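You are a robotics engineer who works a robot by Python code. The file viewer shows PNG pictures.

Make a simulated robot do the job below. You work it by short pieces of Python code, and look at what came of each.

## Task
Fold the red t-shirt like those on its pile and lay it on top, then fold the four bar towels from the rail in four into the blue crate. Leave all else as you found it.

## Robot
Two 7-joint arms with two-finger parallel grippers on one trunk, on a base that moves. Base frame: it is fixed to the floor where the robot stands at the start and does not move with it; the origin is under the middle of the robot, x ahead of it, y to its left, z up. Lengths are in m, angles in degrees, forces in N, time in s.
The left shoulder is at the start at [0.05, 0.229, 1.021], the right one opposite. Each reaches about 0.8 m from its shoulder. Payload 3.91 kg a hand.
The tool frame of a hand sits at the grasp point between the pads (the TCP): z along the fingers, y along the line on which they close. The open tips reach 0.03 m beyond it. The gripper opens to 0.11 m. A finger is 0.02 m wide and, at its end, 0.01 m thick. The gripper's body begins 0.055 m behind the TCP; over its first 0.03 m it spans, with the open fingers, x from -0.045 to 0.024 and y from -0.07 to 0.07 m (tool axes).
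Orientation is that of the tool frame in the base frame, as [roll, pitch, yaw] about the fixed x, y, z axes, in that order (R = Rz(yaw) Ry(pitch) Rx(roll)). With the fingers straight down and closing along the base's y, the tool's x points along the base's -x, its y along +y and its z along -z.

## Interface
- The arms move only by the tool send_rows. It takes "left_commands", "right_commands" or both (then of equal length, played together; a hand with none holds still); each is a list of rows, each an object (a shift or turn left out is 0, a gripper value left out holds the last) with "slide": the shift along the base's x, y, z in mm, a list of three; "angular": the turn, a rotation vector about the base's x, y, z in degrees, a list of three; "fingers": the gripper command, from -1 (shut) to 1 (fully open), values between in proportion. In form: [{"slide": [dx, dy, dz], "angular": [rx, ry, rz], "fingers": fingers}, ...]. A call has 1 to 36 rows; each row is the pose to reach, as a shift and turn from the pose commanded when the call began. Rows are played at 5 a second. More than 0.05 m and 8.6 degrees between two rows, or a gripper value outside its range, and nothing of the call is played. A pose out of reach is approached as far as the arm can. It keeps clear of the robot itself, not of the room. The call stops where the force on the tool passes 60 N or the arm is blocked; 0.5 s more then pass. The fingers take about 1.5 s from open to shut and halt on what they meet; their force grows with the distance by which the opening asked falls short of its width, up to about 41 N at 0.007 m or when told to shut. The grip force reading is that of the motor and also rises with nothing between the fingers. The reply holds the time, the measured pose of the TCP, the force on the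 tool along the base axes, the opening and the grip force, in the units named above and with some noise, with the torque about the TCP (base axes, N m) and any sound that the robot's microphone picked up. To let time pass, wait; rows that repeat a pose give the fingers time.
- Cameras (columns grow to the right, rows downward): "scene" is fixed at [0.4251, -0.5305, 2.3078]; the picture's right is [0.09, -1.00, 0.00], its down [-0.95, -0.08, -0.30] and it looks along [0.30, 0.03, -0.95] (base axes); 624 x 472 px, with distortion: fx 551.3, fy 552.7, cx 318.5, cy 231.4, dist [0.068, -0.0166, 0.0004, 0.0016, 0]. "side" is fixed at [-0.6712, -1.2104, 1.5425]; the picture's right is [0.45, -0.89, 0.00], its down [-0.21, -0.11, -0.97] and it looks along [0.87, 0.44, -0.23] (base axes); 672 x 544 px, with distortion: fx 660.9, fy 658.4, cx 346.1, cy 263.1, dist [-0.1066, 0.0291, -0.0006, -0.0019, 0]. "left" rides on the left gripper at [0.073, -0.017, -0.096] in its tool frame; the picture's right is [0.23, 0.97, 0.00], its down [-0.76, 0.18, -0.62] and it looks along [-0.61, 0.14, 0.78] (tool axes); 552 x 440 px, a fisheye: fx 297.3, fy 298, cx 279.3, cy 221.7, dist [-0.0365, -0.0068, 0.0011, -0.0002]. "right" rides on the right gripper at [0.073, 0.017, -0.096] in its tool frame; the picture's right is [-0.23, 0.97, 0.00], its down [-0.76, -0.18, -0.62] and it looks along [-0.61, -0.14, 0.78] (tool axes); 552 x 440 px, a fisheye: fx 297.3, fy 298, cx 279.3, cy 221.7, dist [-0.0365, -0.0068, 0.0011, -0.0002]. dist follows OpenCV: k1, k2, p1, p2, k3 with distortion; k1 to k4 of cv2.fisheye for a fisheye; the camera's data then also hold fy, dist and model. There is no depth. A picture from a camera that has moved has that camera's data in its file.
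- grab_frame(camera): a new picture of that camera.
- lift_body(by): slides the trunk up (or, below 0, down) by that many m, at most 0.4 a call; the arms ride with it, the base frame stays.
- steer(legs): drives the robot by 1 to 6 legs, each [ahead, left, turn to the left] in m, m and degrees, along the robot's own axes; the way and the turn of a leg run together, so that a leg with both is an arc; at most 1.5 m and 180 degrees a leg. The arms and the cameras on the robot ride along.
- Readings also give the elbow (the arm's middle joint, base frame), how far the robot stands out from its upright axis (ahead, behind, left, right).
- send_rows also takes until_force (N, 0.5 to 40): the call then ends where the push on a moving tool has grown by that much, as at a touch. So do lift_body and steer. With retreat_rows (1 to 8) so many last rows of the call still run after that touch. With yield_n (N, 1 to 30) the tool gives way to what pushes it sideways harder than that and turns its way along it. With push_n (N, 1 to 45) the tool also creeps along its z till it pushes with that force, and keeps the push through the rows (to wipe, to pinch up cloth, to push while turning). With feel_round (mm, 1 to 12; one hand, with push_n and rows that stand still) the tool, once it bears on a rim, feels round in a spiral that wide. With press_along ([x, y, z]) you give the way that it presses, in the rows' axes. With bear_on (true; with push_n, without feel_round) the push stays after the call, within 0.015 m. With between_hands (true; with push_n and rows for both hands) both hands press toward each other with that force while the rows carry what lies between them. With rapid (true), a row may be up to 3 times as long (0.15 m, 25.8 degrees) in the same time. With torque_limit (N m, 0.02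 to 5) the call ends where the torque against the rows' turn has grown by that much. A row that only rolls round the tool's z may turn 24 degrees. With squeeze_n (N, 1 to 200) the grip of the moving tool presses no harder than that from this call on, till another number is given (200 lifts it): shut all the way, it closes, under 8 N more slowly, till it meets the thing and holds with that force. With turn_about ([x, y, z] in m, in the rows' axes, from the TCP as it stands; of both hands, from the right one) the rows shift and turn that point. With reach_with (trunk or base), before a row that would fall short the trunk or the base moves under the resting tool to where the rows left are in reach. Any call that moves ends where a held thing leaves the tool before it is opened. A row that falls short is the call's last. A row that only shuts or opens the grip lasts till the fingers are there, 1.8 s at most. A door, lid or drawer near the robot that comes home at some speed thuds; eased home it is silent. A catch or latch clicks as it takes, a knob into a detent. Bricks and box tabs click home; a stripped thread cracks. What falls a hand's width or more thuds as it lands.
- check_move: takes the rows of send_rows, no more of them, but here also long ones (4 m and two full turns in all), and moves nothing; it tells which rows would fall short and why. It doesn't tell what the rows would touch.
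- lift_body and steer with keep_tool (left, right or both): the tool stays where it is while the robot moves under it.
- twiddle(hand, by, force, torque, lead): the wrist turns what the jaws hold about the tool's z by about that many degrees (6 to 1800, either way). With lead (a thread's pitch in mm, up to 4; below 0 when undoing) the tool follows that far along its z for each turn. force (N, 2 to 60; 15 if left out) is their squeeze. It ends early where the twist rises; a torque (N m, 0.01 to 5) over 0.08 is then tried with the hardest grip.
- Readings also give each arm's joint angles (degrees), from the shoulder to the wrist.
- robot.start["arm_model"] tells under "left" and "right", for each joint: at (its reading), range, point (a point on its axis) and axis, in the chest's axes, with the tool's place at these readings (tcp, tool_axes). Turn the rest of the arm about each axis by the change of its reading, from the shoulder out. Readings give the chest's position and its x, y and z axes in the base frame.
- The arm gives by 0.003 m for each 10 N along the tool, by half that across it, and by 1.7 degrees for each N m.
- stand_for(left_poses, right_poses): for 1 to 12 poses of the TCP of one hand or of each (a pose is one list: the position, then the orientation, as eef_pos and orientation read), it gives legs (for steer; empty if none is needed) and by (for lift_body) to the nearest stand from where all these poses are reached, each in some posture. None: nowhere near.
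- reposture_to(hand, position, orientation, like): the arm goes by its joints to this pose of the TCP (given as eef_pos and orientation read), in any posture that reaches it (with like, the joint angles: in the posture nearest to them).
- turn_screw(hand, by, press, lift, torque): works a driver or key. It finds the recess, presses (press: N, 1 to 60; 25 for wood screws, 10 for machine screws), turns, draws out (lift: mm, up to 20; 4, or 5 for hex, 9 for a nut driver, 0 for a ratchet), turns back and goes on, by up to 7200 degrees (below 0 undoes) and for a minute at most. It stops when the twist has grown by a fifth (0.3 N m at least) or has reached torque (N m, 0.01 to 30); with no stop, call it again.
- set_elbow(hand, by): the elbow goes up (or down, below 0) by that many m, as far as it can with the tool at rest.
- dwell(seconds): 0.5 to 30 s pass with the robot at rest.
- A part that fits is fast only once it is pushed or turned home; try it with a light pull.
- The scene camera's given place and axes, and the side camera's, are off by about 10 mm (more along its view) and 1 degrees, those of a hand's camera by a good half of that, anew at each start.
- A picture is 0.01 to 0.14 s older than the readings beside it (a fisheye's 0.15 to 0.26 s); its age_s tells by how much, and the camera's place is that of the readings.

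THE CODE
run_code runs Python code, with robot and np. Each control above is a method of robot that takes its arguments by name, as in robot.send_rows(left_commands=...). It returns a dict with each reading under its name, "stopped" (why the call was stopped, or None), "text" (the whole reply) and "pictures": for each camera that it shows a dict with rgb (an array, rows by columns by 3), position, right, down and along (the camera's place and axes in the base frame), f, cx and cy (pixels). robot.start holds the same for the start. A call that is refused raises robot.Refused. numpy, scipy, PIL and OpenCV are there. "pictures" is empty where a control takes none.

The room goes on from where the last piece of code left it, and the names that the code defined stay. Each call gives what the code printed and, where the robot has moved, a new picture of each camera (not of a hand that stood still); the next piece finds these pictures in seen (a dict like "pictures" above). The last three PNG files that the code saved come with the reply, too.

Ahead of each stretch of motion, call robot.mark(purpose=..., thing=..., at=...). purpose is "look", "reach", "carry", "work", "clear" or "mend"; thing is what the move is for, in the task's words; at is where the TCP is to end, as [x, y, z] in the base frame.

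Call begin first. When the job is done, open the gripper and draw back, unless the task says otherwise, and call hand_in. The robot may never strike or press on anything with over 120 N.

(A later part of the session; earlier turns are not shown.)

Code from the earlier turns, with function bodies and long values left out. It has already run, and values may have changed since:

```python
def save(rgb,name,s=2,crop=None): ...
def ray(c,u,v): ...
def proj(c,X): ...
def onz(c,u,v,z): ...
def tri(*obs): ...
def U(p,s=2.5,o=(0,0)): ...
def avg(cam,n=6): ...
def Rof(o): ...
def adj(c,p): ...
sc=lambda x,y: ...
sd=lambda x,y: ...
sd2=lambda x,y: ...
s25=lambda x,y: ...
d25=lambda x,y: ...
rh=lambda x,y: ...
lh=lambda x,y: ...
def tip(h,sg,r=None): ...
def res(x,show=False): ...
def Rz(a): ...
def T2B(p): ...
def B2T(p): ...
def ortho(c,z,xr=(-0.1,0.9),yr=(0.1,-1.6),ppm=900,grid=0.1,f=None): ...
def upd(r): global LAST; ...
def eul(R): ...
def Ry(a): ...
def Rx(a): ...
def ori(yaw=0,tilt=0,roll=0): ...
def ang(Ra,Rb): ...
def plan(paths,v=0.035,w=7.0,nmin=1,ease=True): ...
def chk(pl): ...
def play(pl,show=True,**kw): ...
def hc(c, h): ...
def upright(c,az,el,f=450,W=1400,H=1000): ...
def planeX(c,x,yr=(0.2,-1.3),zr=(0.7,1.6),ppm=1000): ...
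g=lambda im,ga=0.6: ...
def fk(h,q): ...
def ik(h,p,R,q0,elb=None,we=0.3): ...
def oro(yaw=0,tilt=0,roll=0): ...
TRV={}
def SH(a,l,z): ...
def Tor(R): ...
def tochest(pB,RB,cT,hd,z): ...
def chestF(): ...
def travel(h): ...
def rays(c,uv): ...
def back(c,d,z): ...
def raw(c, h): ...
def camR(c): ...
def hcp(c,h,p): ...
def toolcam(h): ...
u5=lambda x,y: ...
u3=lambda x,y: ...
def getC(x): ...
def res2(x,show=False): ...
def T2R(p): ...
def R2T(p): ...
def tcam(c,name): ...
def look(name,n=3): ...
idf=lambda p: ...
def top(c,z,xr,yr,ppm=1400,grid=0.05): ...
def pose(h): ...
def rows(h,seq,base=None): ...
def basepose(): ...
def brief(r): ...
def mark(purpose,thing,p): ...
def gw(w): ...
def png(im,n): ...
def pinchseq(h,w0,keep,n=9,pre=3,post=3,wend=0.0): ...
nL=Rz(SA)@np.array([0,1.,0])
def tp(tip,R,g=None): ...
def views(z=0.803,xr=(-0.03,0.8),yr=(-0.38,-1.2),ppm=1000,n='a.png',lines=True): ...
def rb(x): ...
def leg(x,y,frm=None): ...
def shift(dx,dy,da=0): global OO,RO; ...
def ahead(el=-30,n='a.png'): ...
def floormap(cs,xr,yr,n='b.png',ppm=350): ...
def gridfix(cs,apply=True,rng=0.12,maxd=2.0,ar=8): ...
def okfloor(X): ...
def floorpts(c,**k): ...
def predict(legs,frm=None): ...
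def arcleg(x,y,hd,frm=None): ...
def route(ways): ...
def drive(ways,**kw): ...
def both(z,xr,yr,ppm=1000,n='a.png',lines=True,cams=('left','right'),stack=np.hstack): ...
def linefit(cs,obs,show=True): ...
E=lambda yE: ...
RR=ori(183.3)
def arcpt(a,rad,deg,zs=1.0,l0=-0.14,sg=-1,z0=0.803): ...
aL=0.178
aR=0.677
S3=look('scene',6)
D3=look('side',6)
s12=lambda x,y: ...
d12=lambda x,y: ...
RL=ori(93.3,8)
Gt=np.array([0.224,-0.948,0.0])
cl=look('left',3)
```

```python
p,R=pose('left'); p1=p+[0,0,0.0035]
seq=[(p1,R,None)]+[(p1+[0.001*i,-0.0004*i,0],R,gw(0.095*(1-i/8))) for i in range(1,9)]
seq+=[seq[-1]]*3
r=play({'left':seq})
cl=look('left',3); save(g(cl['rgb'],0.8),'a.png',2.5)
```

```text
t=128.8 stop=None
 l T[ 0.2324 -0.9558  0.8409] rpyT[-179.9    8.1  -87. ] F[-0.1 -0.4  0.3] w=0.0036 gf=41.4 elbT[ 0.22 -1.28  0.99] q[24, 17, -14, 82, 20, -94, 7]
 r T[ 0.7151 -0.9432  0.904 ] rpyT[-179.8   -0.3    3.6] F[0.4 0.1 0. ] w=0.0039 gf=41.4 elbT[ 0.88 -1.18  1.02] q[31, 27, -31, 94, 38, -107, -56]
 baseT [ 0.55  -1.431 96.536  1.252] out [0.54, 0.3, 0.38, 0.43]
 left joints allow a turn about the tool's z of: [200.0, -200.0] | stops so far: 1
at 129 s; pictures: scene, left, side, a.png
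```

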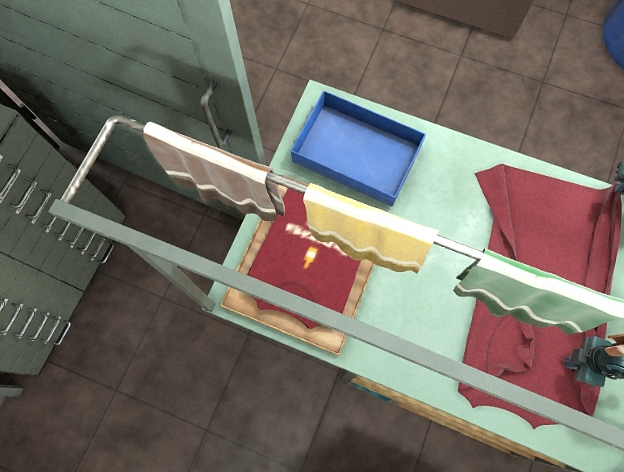

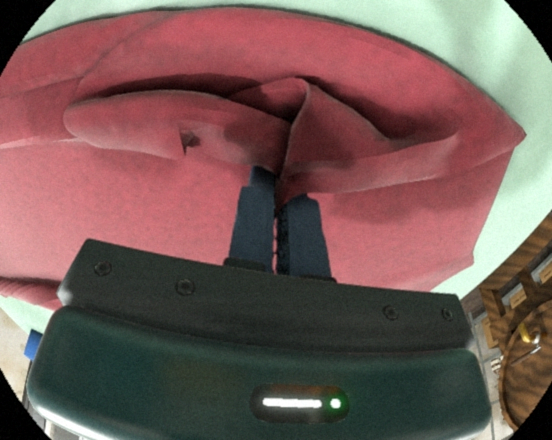

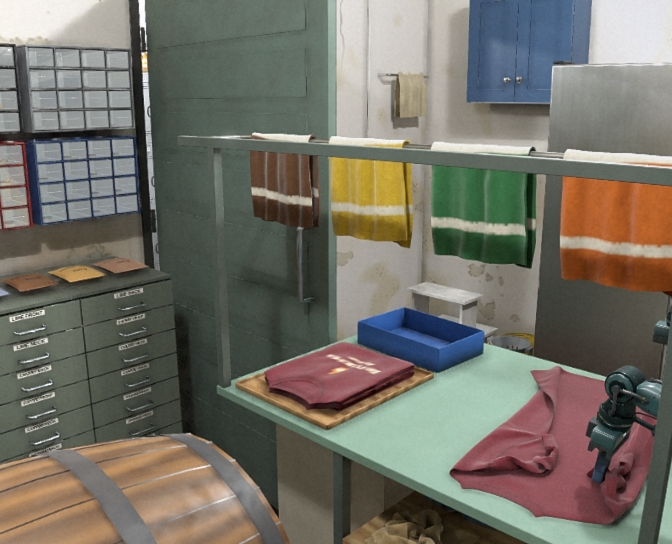

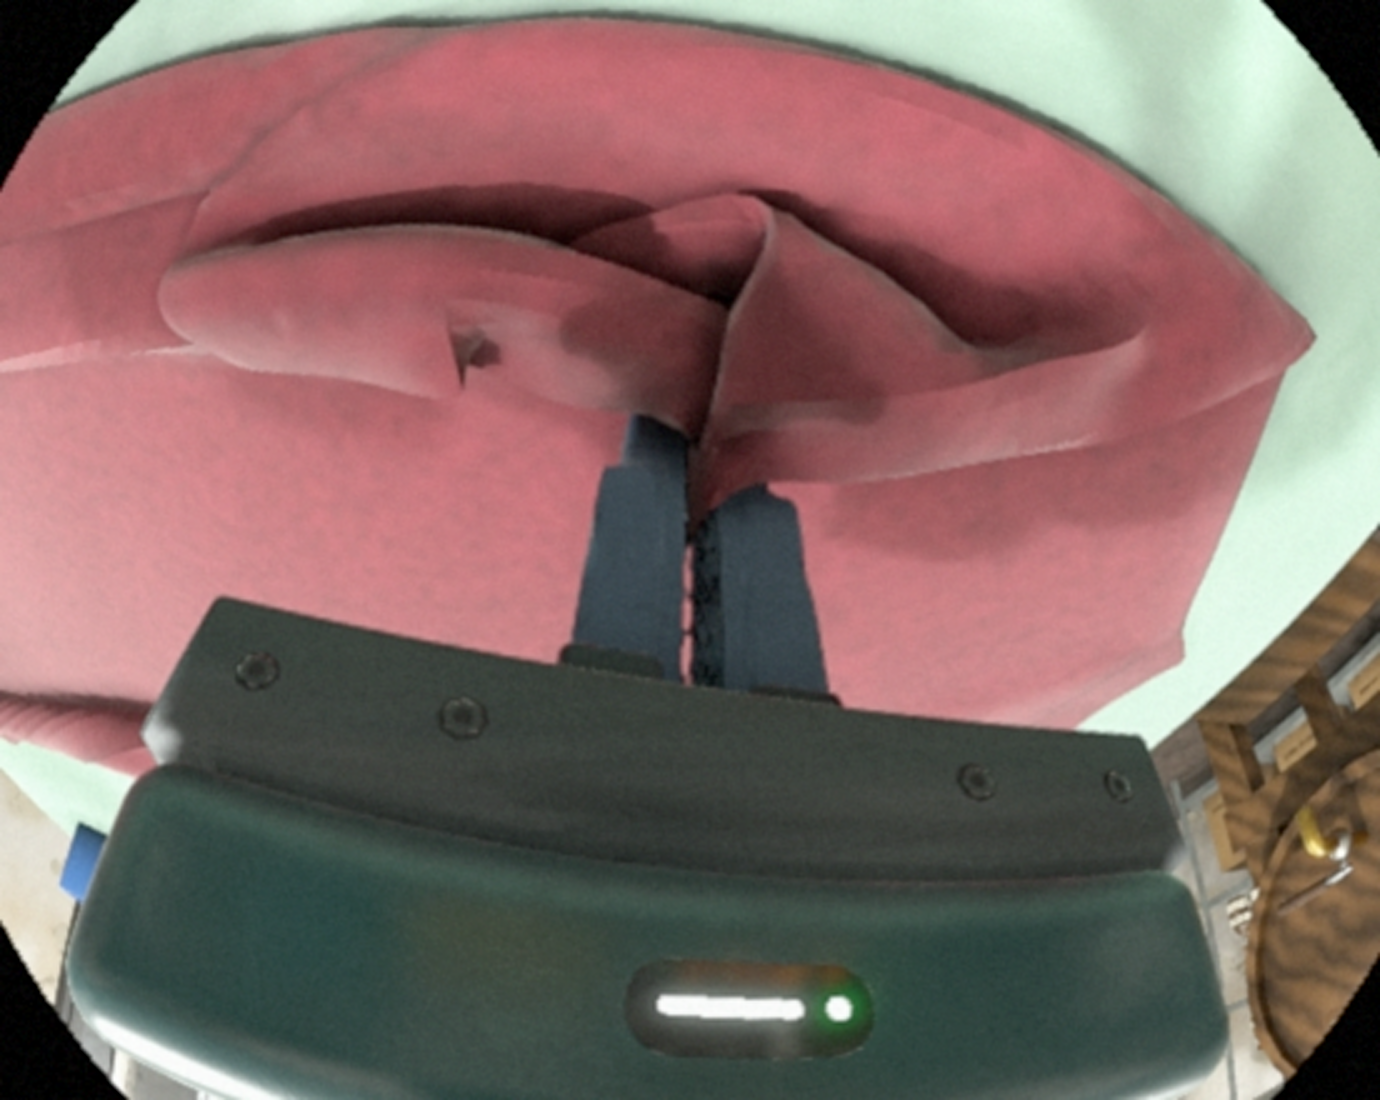

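```python
mark('work','red t-shirt, right side',SH(aL,0.06,0.85))
wl=[tp([0.228,-0.935,0.875],ori(93.3,18)),tp([0.218,-0.87,0.905],ori(93.3,28)),tp([0.21,-0.815,0.885],ori(93.3,34)),tp([0.206,-0.785,0.855],ori(93.3,36))]
wr=[tp(arcpt(aR,.072,d),RR) for d in (90,115,145)]+[tp(SH(aR,-0.068,0.818),RR)]
pl=plan({'left':wl,'right':wr},v=0.018); print(len(pl['left']))
r=play(pl)
views(n='a.png'); save(g(look('left')['rgb'],.8),'b.png',2.5); save(look('right')['rgb'],'c.png',2.5)
```

```text
15
t=132.2 stop=None
 l T[ 0.2073 -0.8023  0.8796] rpyT[179.6  35.8 -86.6] F[-0.3 -1.  -0.4] w=0.0036 gf=41.0 elbT[ 0.23 -1.21  1.02] q[38, 13, -13, 59, 17, -59, 2]
 r T[ 0.7103 -0.8617  0.8481] rpyT[180.    0.1   3.4] F[0.2 0.1 0.2] w=0.0039 gf=41.0 elbT[ 0.83 -1.14  1.04] q[42, 18, -35, 63, 35, -92, -67]
 baseT [ 0.55  -1.431 96.536  1.252] out [0.69, 0.3, 0.35, 0.39]
 left joints allow a turn about the tool's z of: [210.0, -210.0] | right joints allow a turn about the tool's z of: [270.0, -110.0] | stops so far: 1
at 132 s; pictures: scene, right, left, side, a.png, b.png, c.png
```

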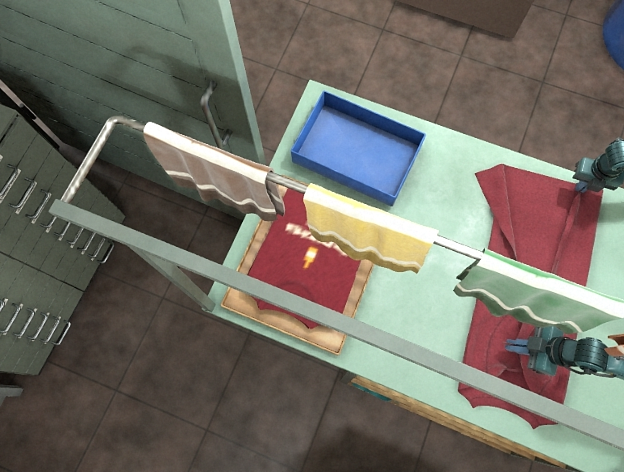

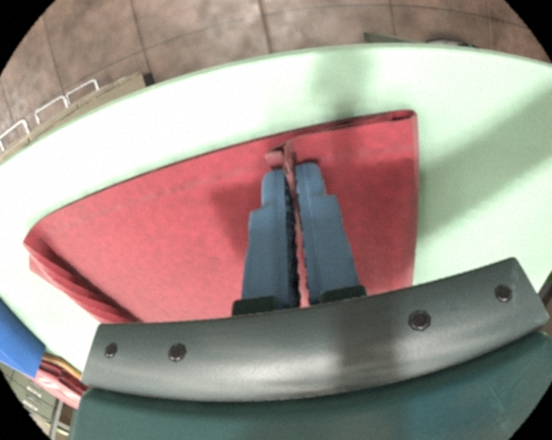

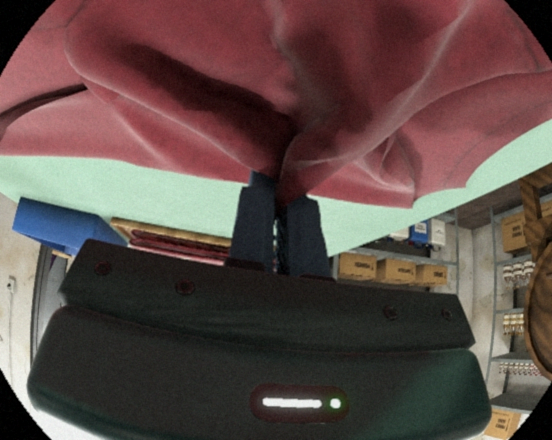

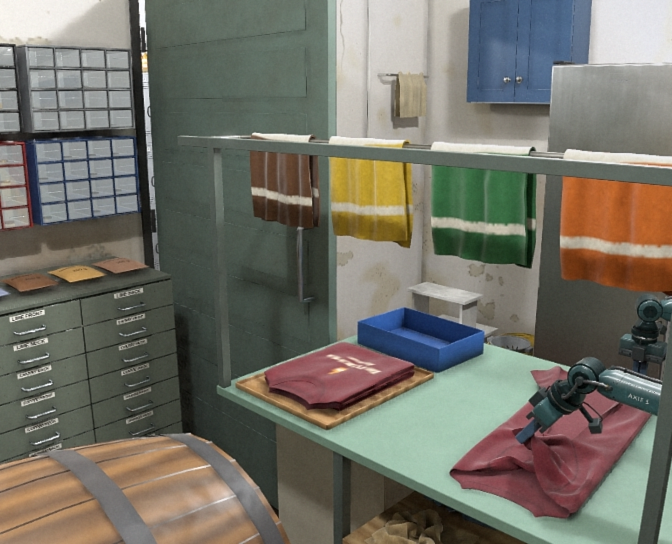

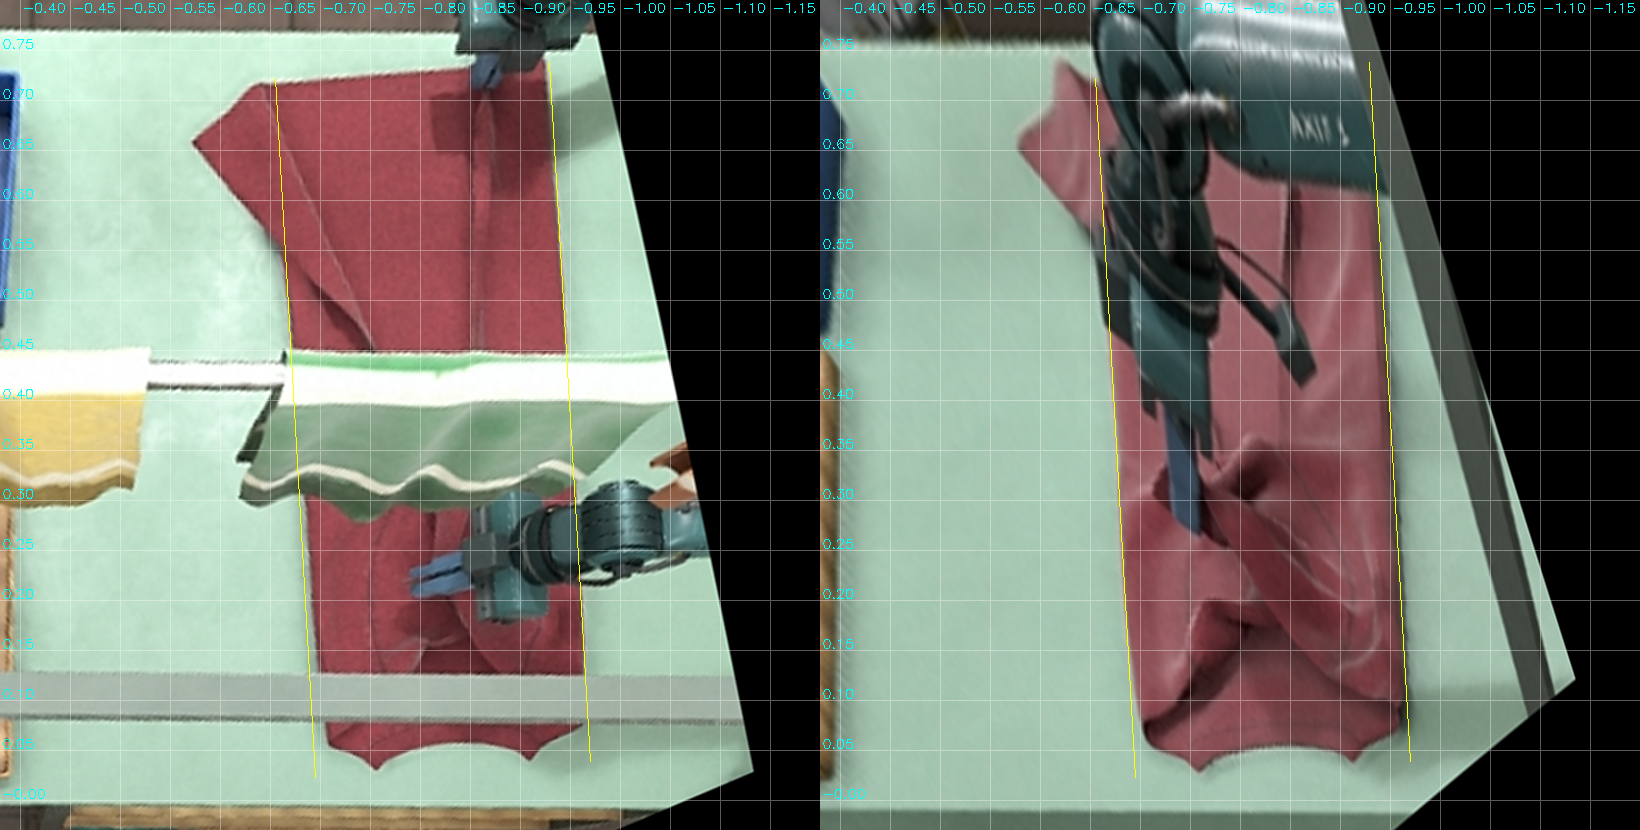

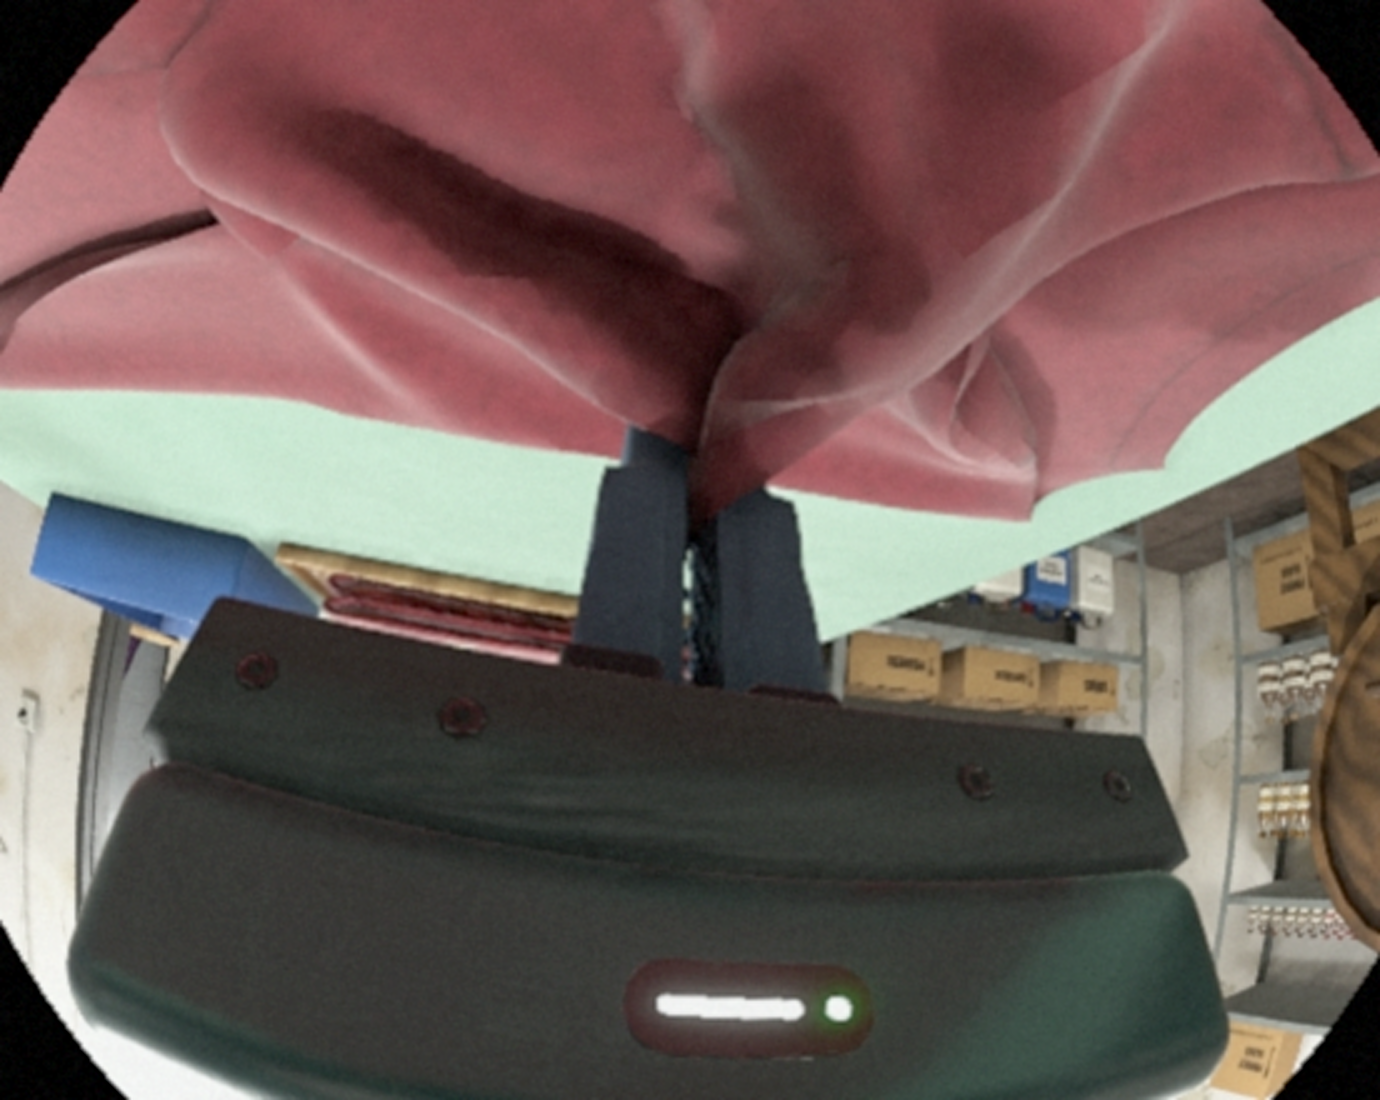

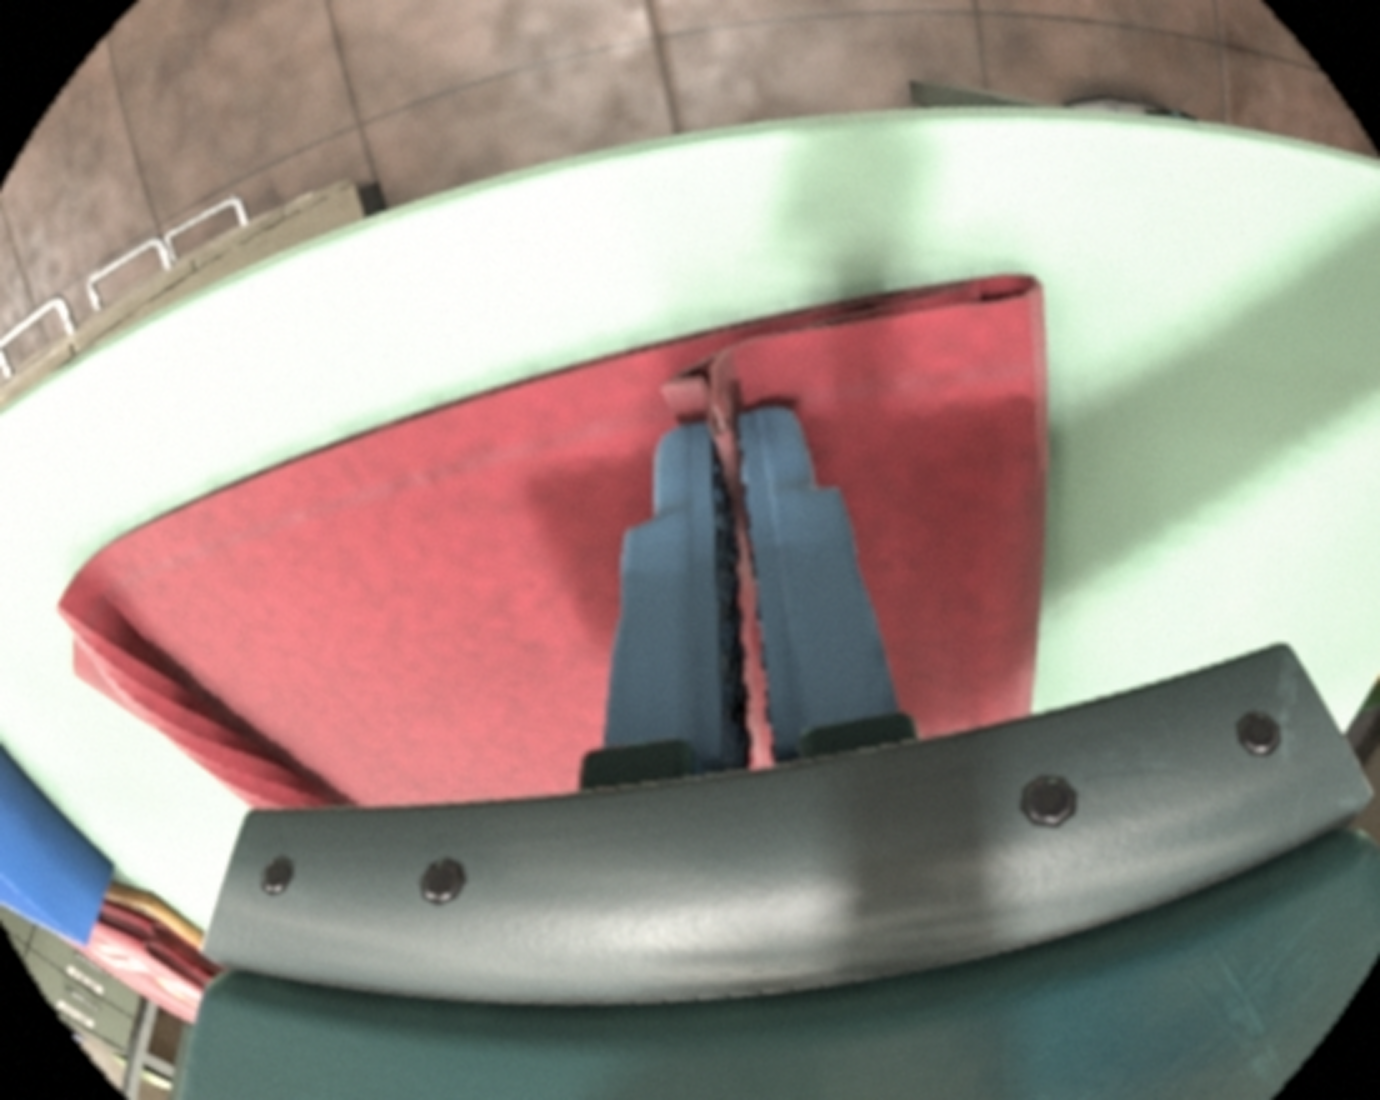

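```python
RLe=ori(93.3,34); a0=np.array([0.206,-0.797,0.826]); b0=SH(aR,-0.072,0.8115)
sl=[tp([0.206,-0.789,0.843],RLe),tp([0.206,-0.794,0.833],RLe),tp(a0,RLe),tp(a0,RLe,gw(.02)),tp(a0,RLe,gw(.04)),tp(a0,RLe,gw(.06)),tp(a0,RLe,gw(.075)),tp(a0+[0,0,.008],RLe),tp(a0+[0,0,.025],RLe),tp(a0+[0,-.008,.05],RLe)]
sr=[tp(b0+[0,.002,.004],RR),tp(b0,RR),tp(b0,RR),tp(b0+nL*.004,RR,gw(.012)),tp(b0+nL*.009+[0,0,.002],RR,gw(.022)),tp(b0+nL*.014+[0,0,.004],RR,gw(.032)),tp(b0+nL*.016+[0,0,.008],RR),tp(b0+nL*.016+[0,0,.02],RR),tp(b0+nL*.016+[0,0,.04],RR),tp(b0+nL*.01+[0,0,.06],RR)]
mark('clear','red t-shirt, right side',[0.25,-1.05,0.93])
r=play({'left':sl,'right':sr},show=False)
def trvT(h,dz=0):
    bx,by,hd,z=basepose(); pT,RTv,q=TRV[h]; return (np.array([bx,by,z+dz])+Rz(hd)@pT,Rz(hd)@RTv,gw(0.05))
r=play(plan({'left':[tp([0.24,-0.98,0.915],ori(94,35)),trvT('left')],'right':[tp([0.72,-0.98,0.90],ori(150,15)),trvT('right')]},v=0.04))
views(n='a.png'); save(look('side')['rgb'],'b.png',5,(350,300,672,544)); save(g(look('left')['rgb'],.8),'c.png',2.5)
```

```text
t=138.2 stop=None
 l T[ 0.3201 -1.171   0.8858] rpyT[180.   34.9 -83.8] F[-0.3 -0.7 -0.1] w=0.0498 gf=0.1 elbT[ 0.24 -1.56  0.99] q[-33, 18, -16, 140, -8, -71, 25]
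 r T[ 0.7165 -1.1254  0.8875] rpyT[-179.6   35.   -83.2] F[ 0.2 -0.7 -1.4] w=0.0504 gf=0.1 elbT[ 0.85 -1.5   0.99] q[-34, 12, -13, 140, -8, -71, 18]
 baseT [ 0.55  -1.431 96.536  1.251] out [0.31, 0.3, 0.38, 0.35]
 left joints allow a turn about the tool's z of: [300.0, -40.0] | right joints allow a turn about the tool's z of: [30.0, -300.0] | stops so far: 1
at 138 s; pictures: scene, right, left, side, a.png, b.png, c.png
```

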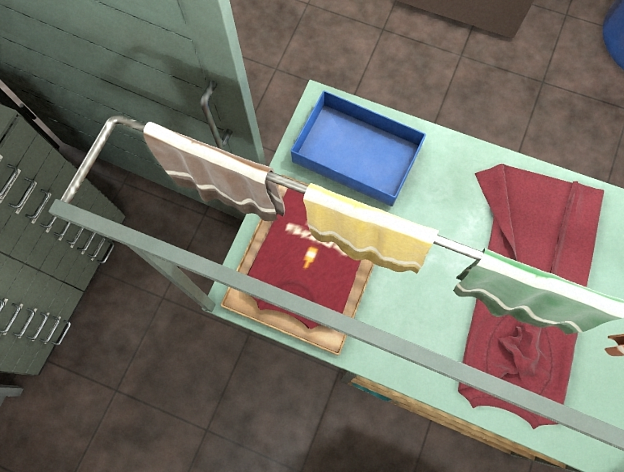

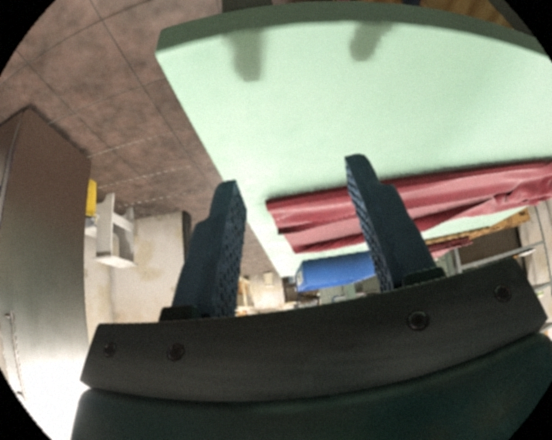

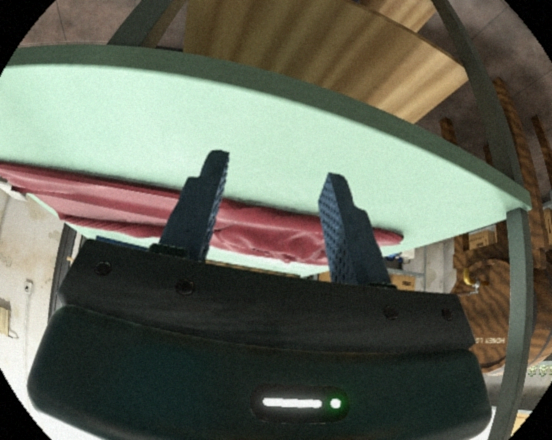

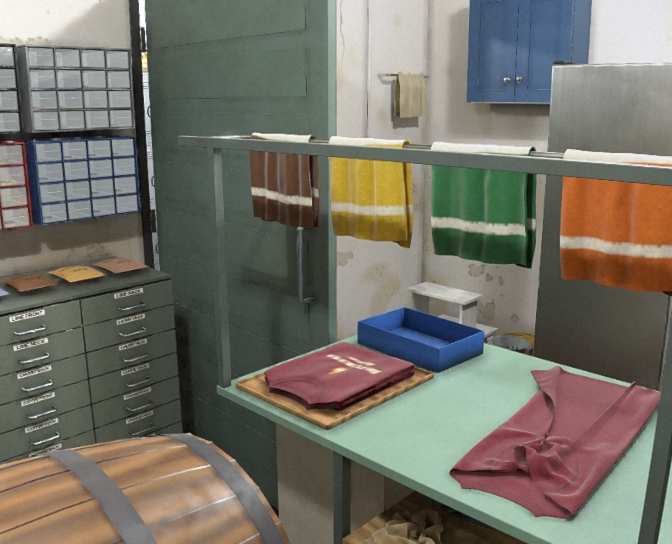

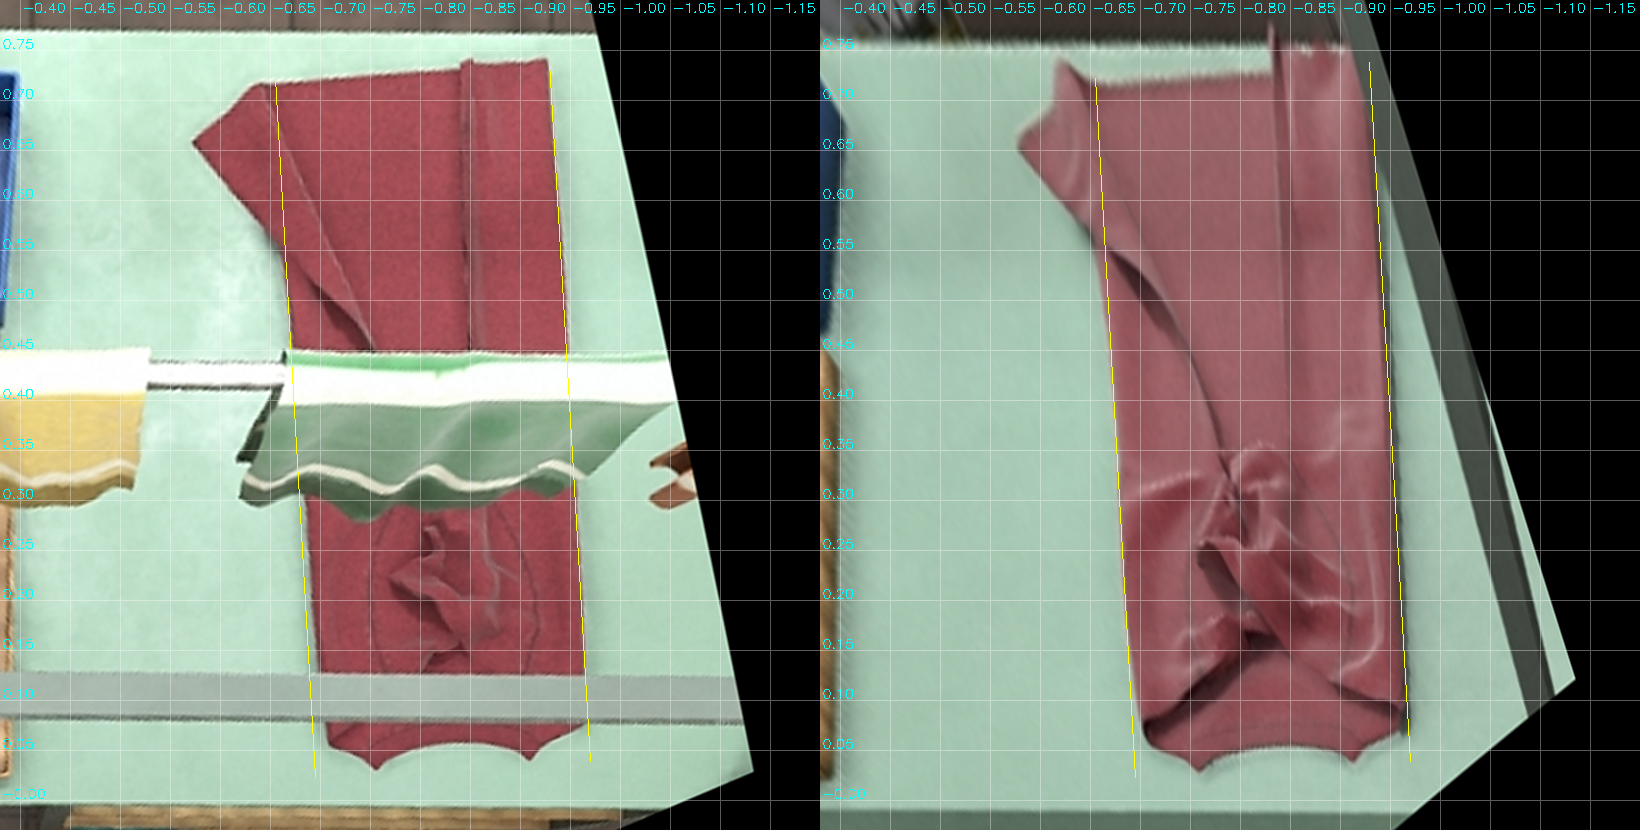

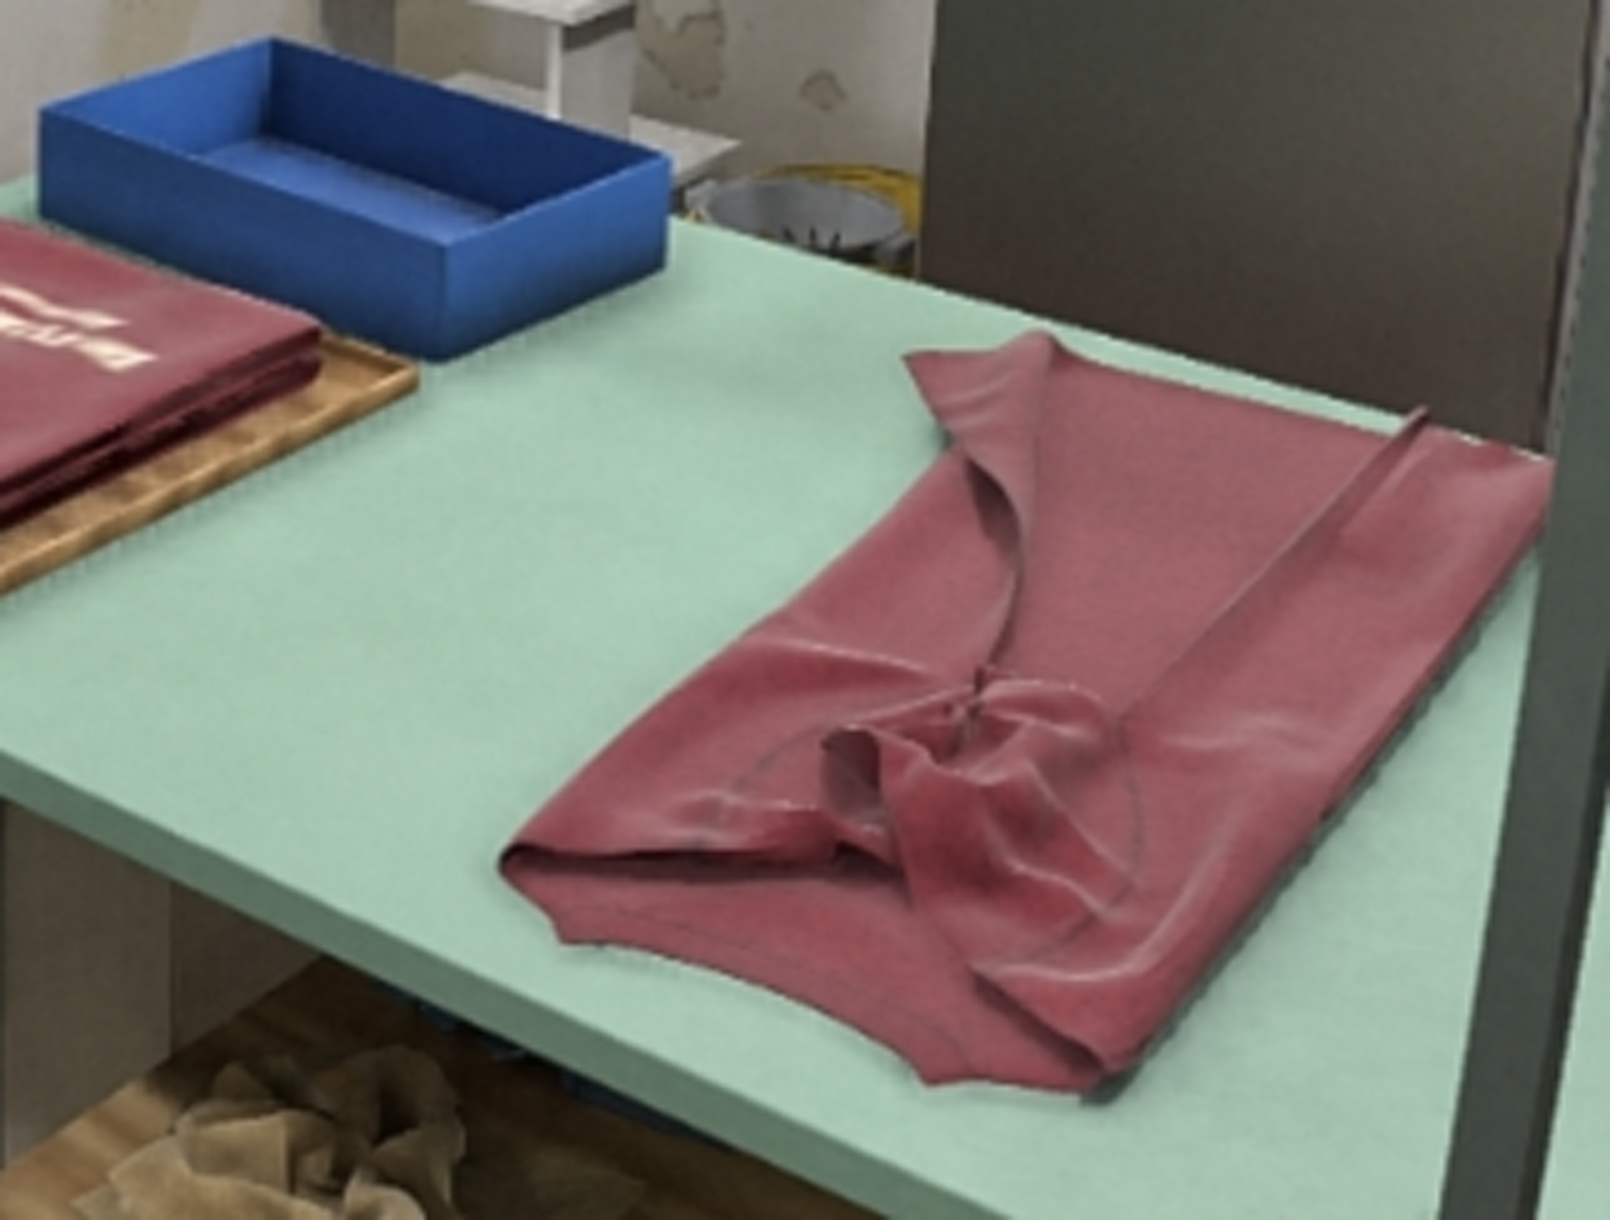

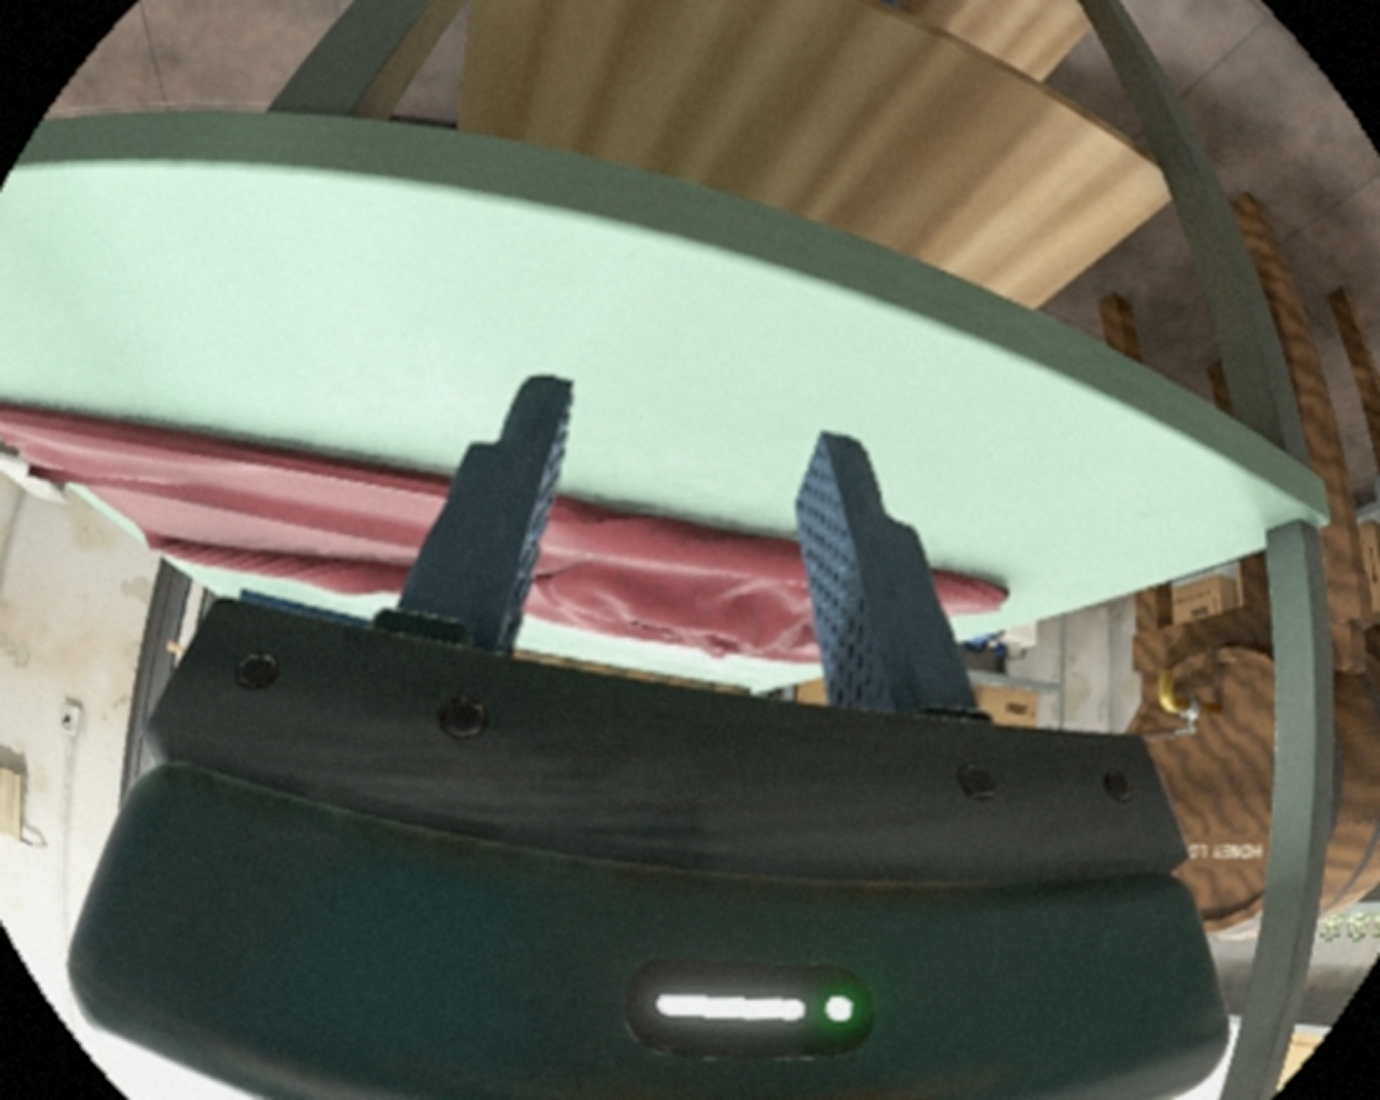

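```python
mark('reach','red t-shirt, left hem corner',[0.66,-0.58,0.86])
r=drive([(0.78,-1.53,96),(1.16,-1.15,183.3),(1.055,-0.785,183.3)])
cs=[look(h) for h in ('left','right')]
png(np.hstack([top(c,0.801,(0.3,0.85),(-0.35,-1.2),950) for c in cs]),'a.png'); views(n='b.png')
```

```text
[[-0.123, -0.218, -0.536], [-0.048, -0.591, 87.3], [0.084, -0.37, 0.0]]
odo vs commanded [ 0.014 -0.001 -2.724]
t=149.4 stop=None
 l T[ 0.7821 -1.0002  0.8861] rpyT[-179.9   34.9    3.1] F[ 0.4 -0.8 -0.1] w=0.0498 gf=0.0 elbT[ 1.17 -1.1   0.99] q[-33, 18, -16, 140, -8, -71, 25]
 r T[ 0.7594 -0.6011  0.8869] rpyT[-179.6   35.     3.6] F[ 1.2  0.1 -1.3] w=0.0504 gf=0.1 elbT[ 1.14 -0.49  0.99] q[-35, 12, -13, 140, -8, -71, 18]
 baseT [   1.055   -0.785 -176.7      1.251] out [0.31, 0.3, 0.38, 0.35]
 stops so far: 1 | cut short: leg 2
at 149 s; pictures: scene, right, left, side, a.png, b.png
```

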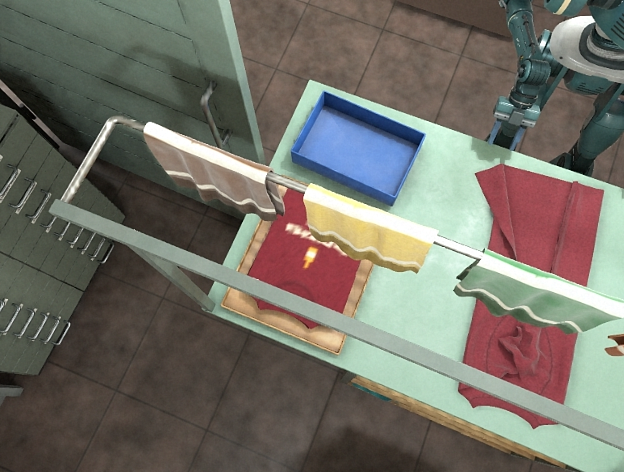

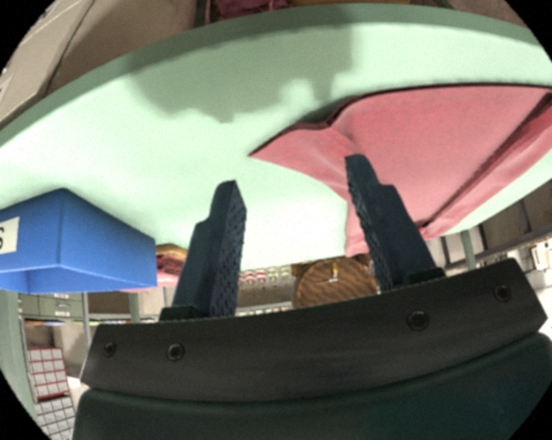

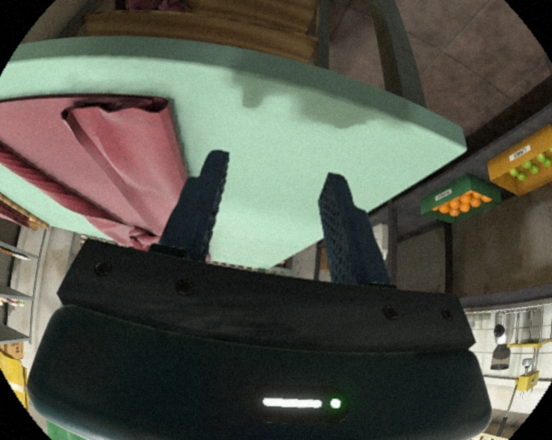

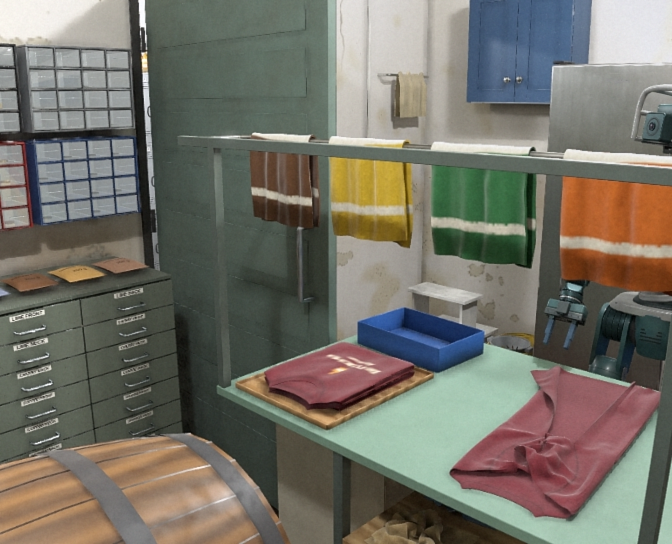

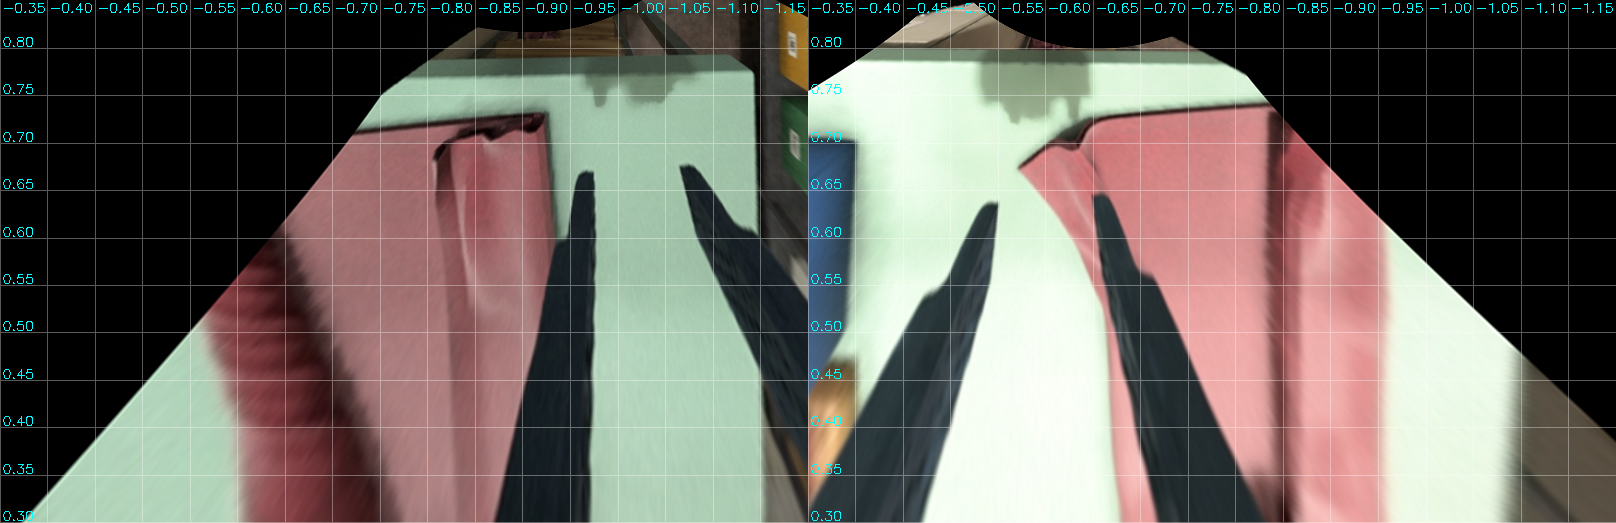

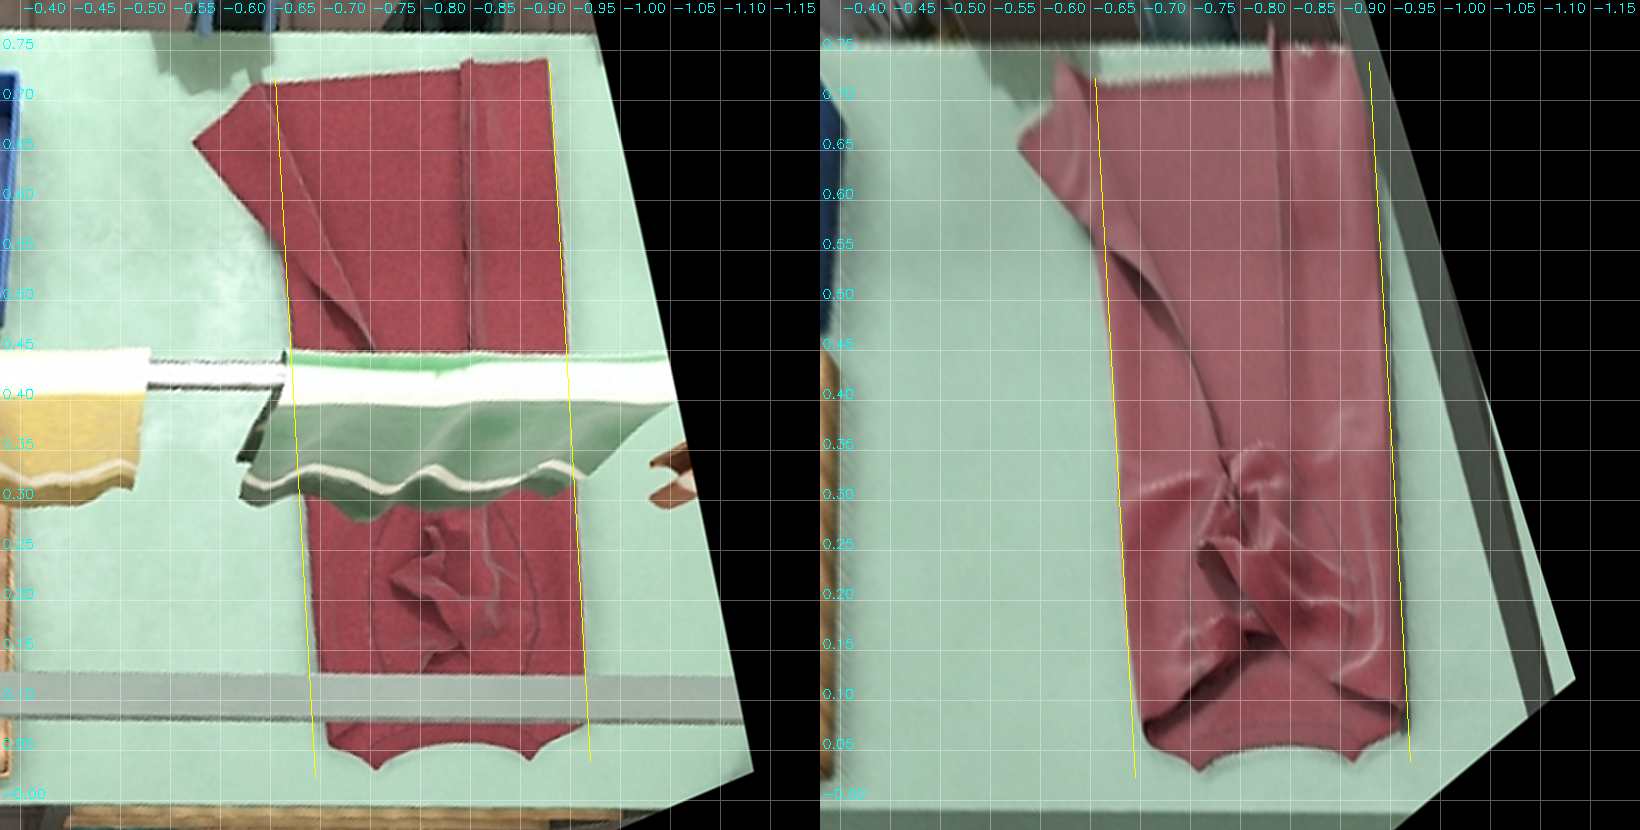

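```python
shift(-0.010,0,0)
RR=ori(217); Gc=np.array([0.651,-0.596,0]); RLh=ori(93.3); RRh=ori(273.3)
pl=plan({'right':[tp(Gc+[0,0,0.84],RR,gw(0.045))],'left':[tp(SH(.685,-.108,0.86),RLh,gw(0.05))]},v=0.03)
print(len(pl['left'])); r=play(pl)
cl,cr=look('left'),look('right')
png(np.hstack([top(cr,0.801,(0.56,0.8),(-0.5,-0.74),3000,0.02),top(cl,0.803,(0.56,0.8),(-0.72,-1.0),3000,0.02)]),'a.png')
```

```text
16
t=152.9 stop=None
 l T[ 0.7205 -0.9004  0.8903] rpyT[-179.9   -0.1  -86.6] F[ 0.1 -0.2 -0.2] w=0.0498 gf=0.1 elbT[ 0.89 -1.14  0.99] q[24, 24, -51, 117, 36, -110, -30]
 r T[ 0.6508 -0.595   0.87  ] rpyT[179.7   0.   36.8] F[-0.1  0.4 -0.3] w=0.0453 gf=0.0 elbT[ 0.91 -0.47  0.96] q[10, 18, -18, 110, 22, -112, -9]
 baseT [   1.045   -0.784 -176.7      1.251] out [0.44, 0.3, 0.41, 0.39]
 left joints allow a turn about the tool's z of: [170.0, -210.0] | right joints allow a turn about the tool's z of: [190.0, -190.0] | stops so far: 1
at 153 s; pictures: scene, right, left, side, a.png
```

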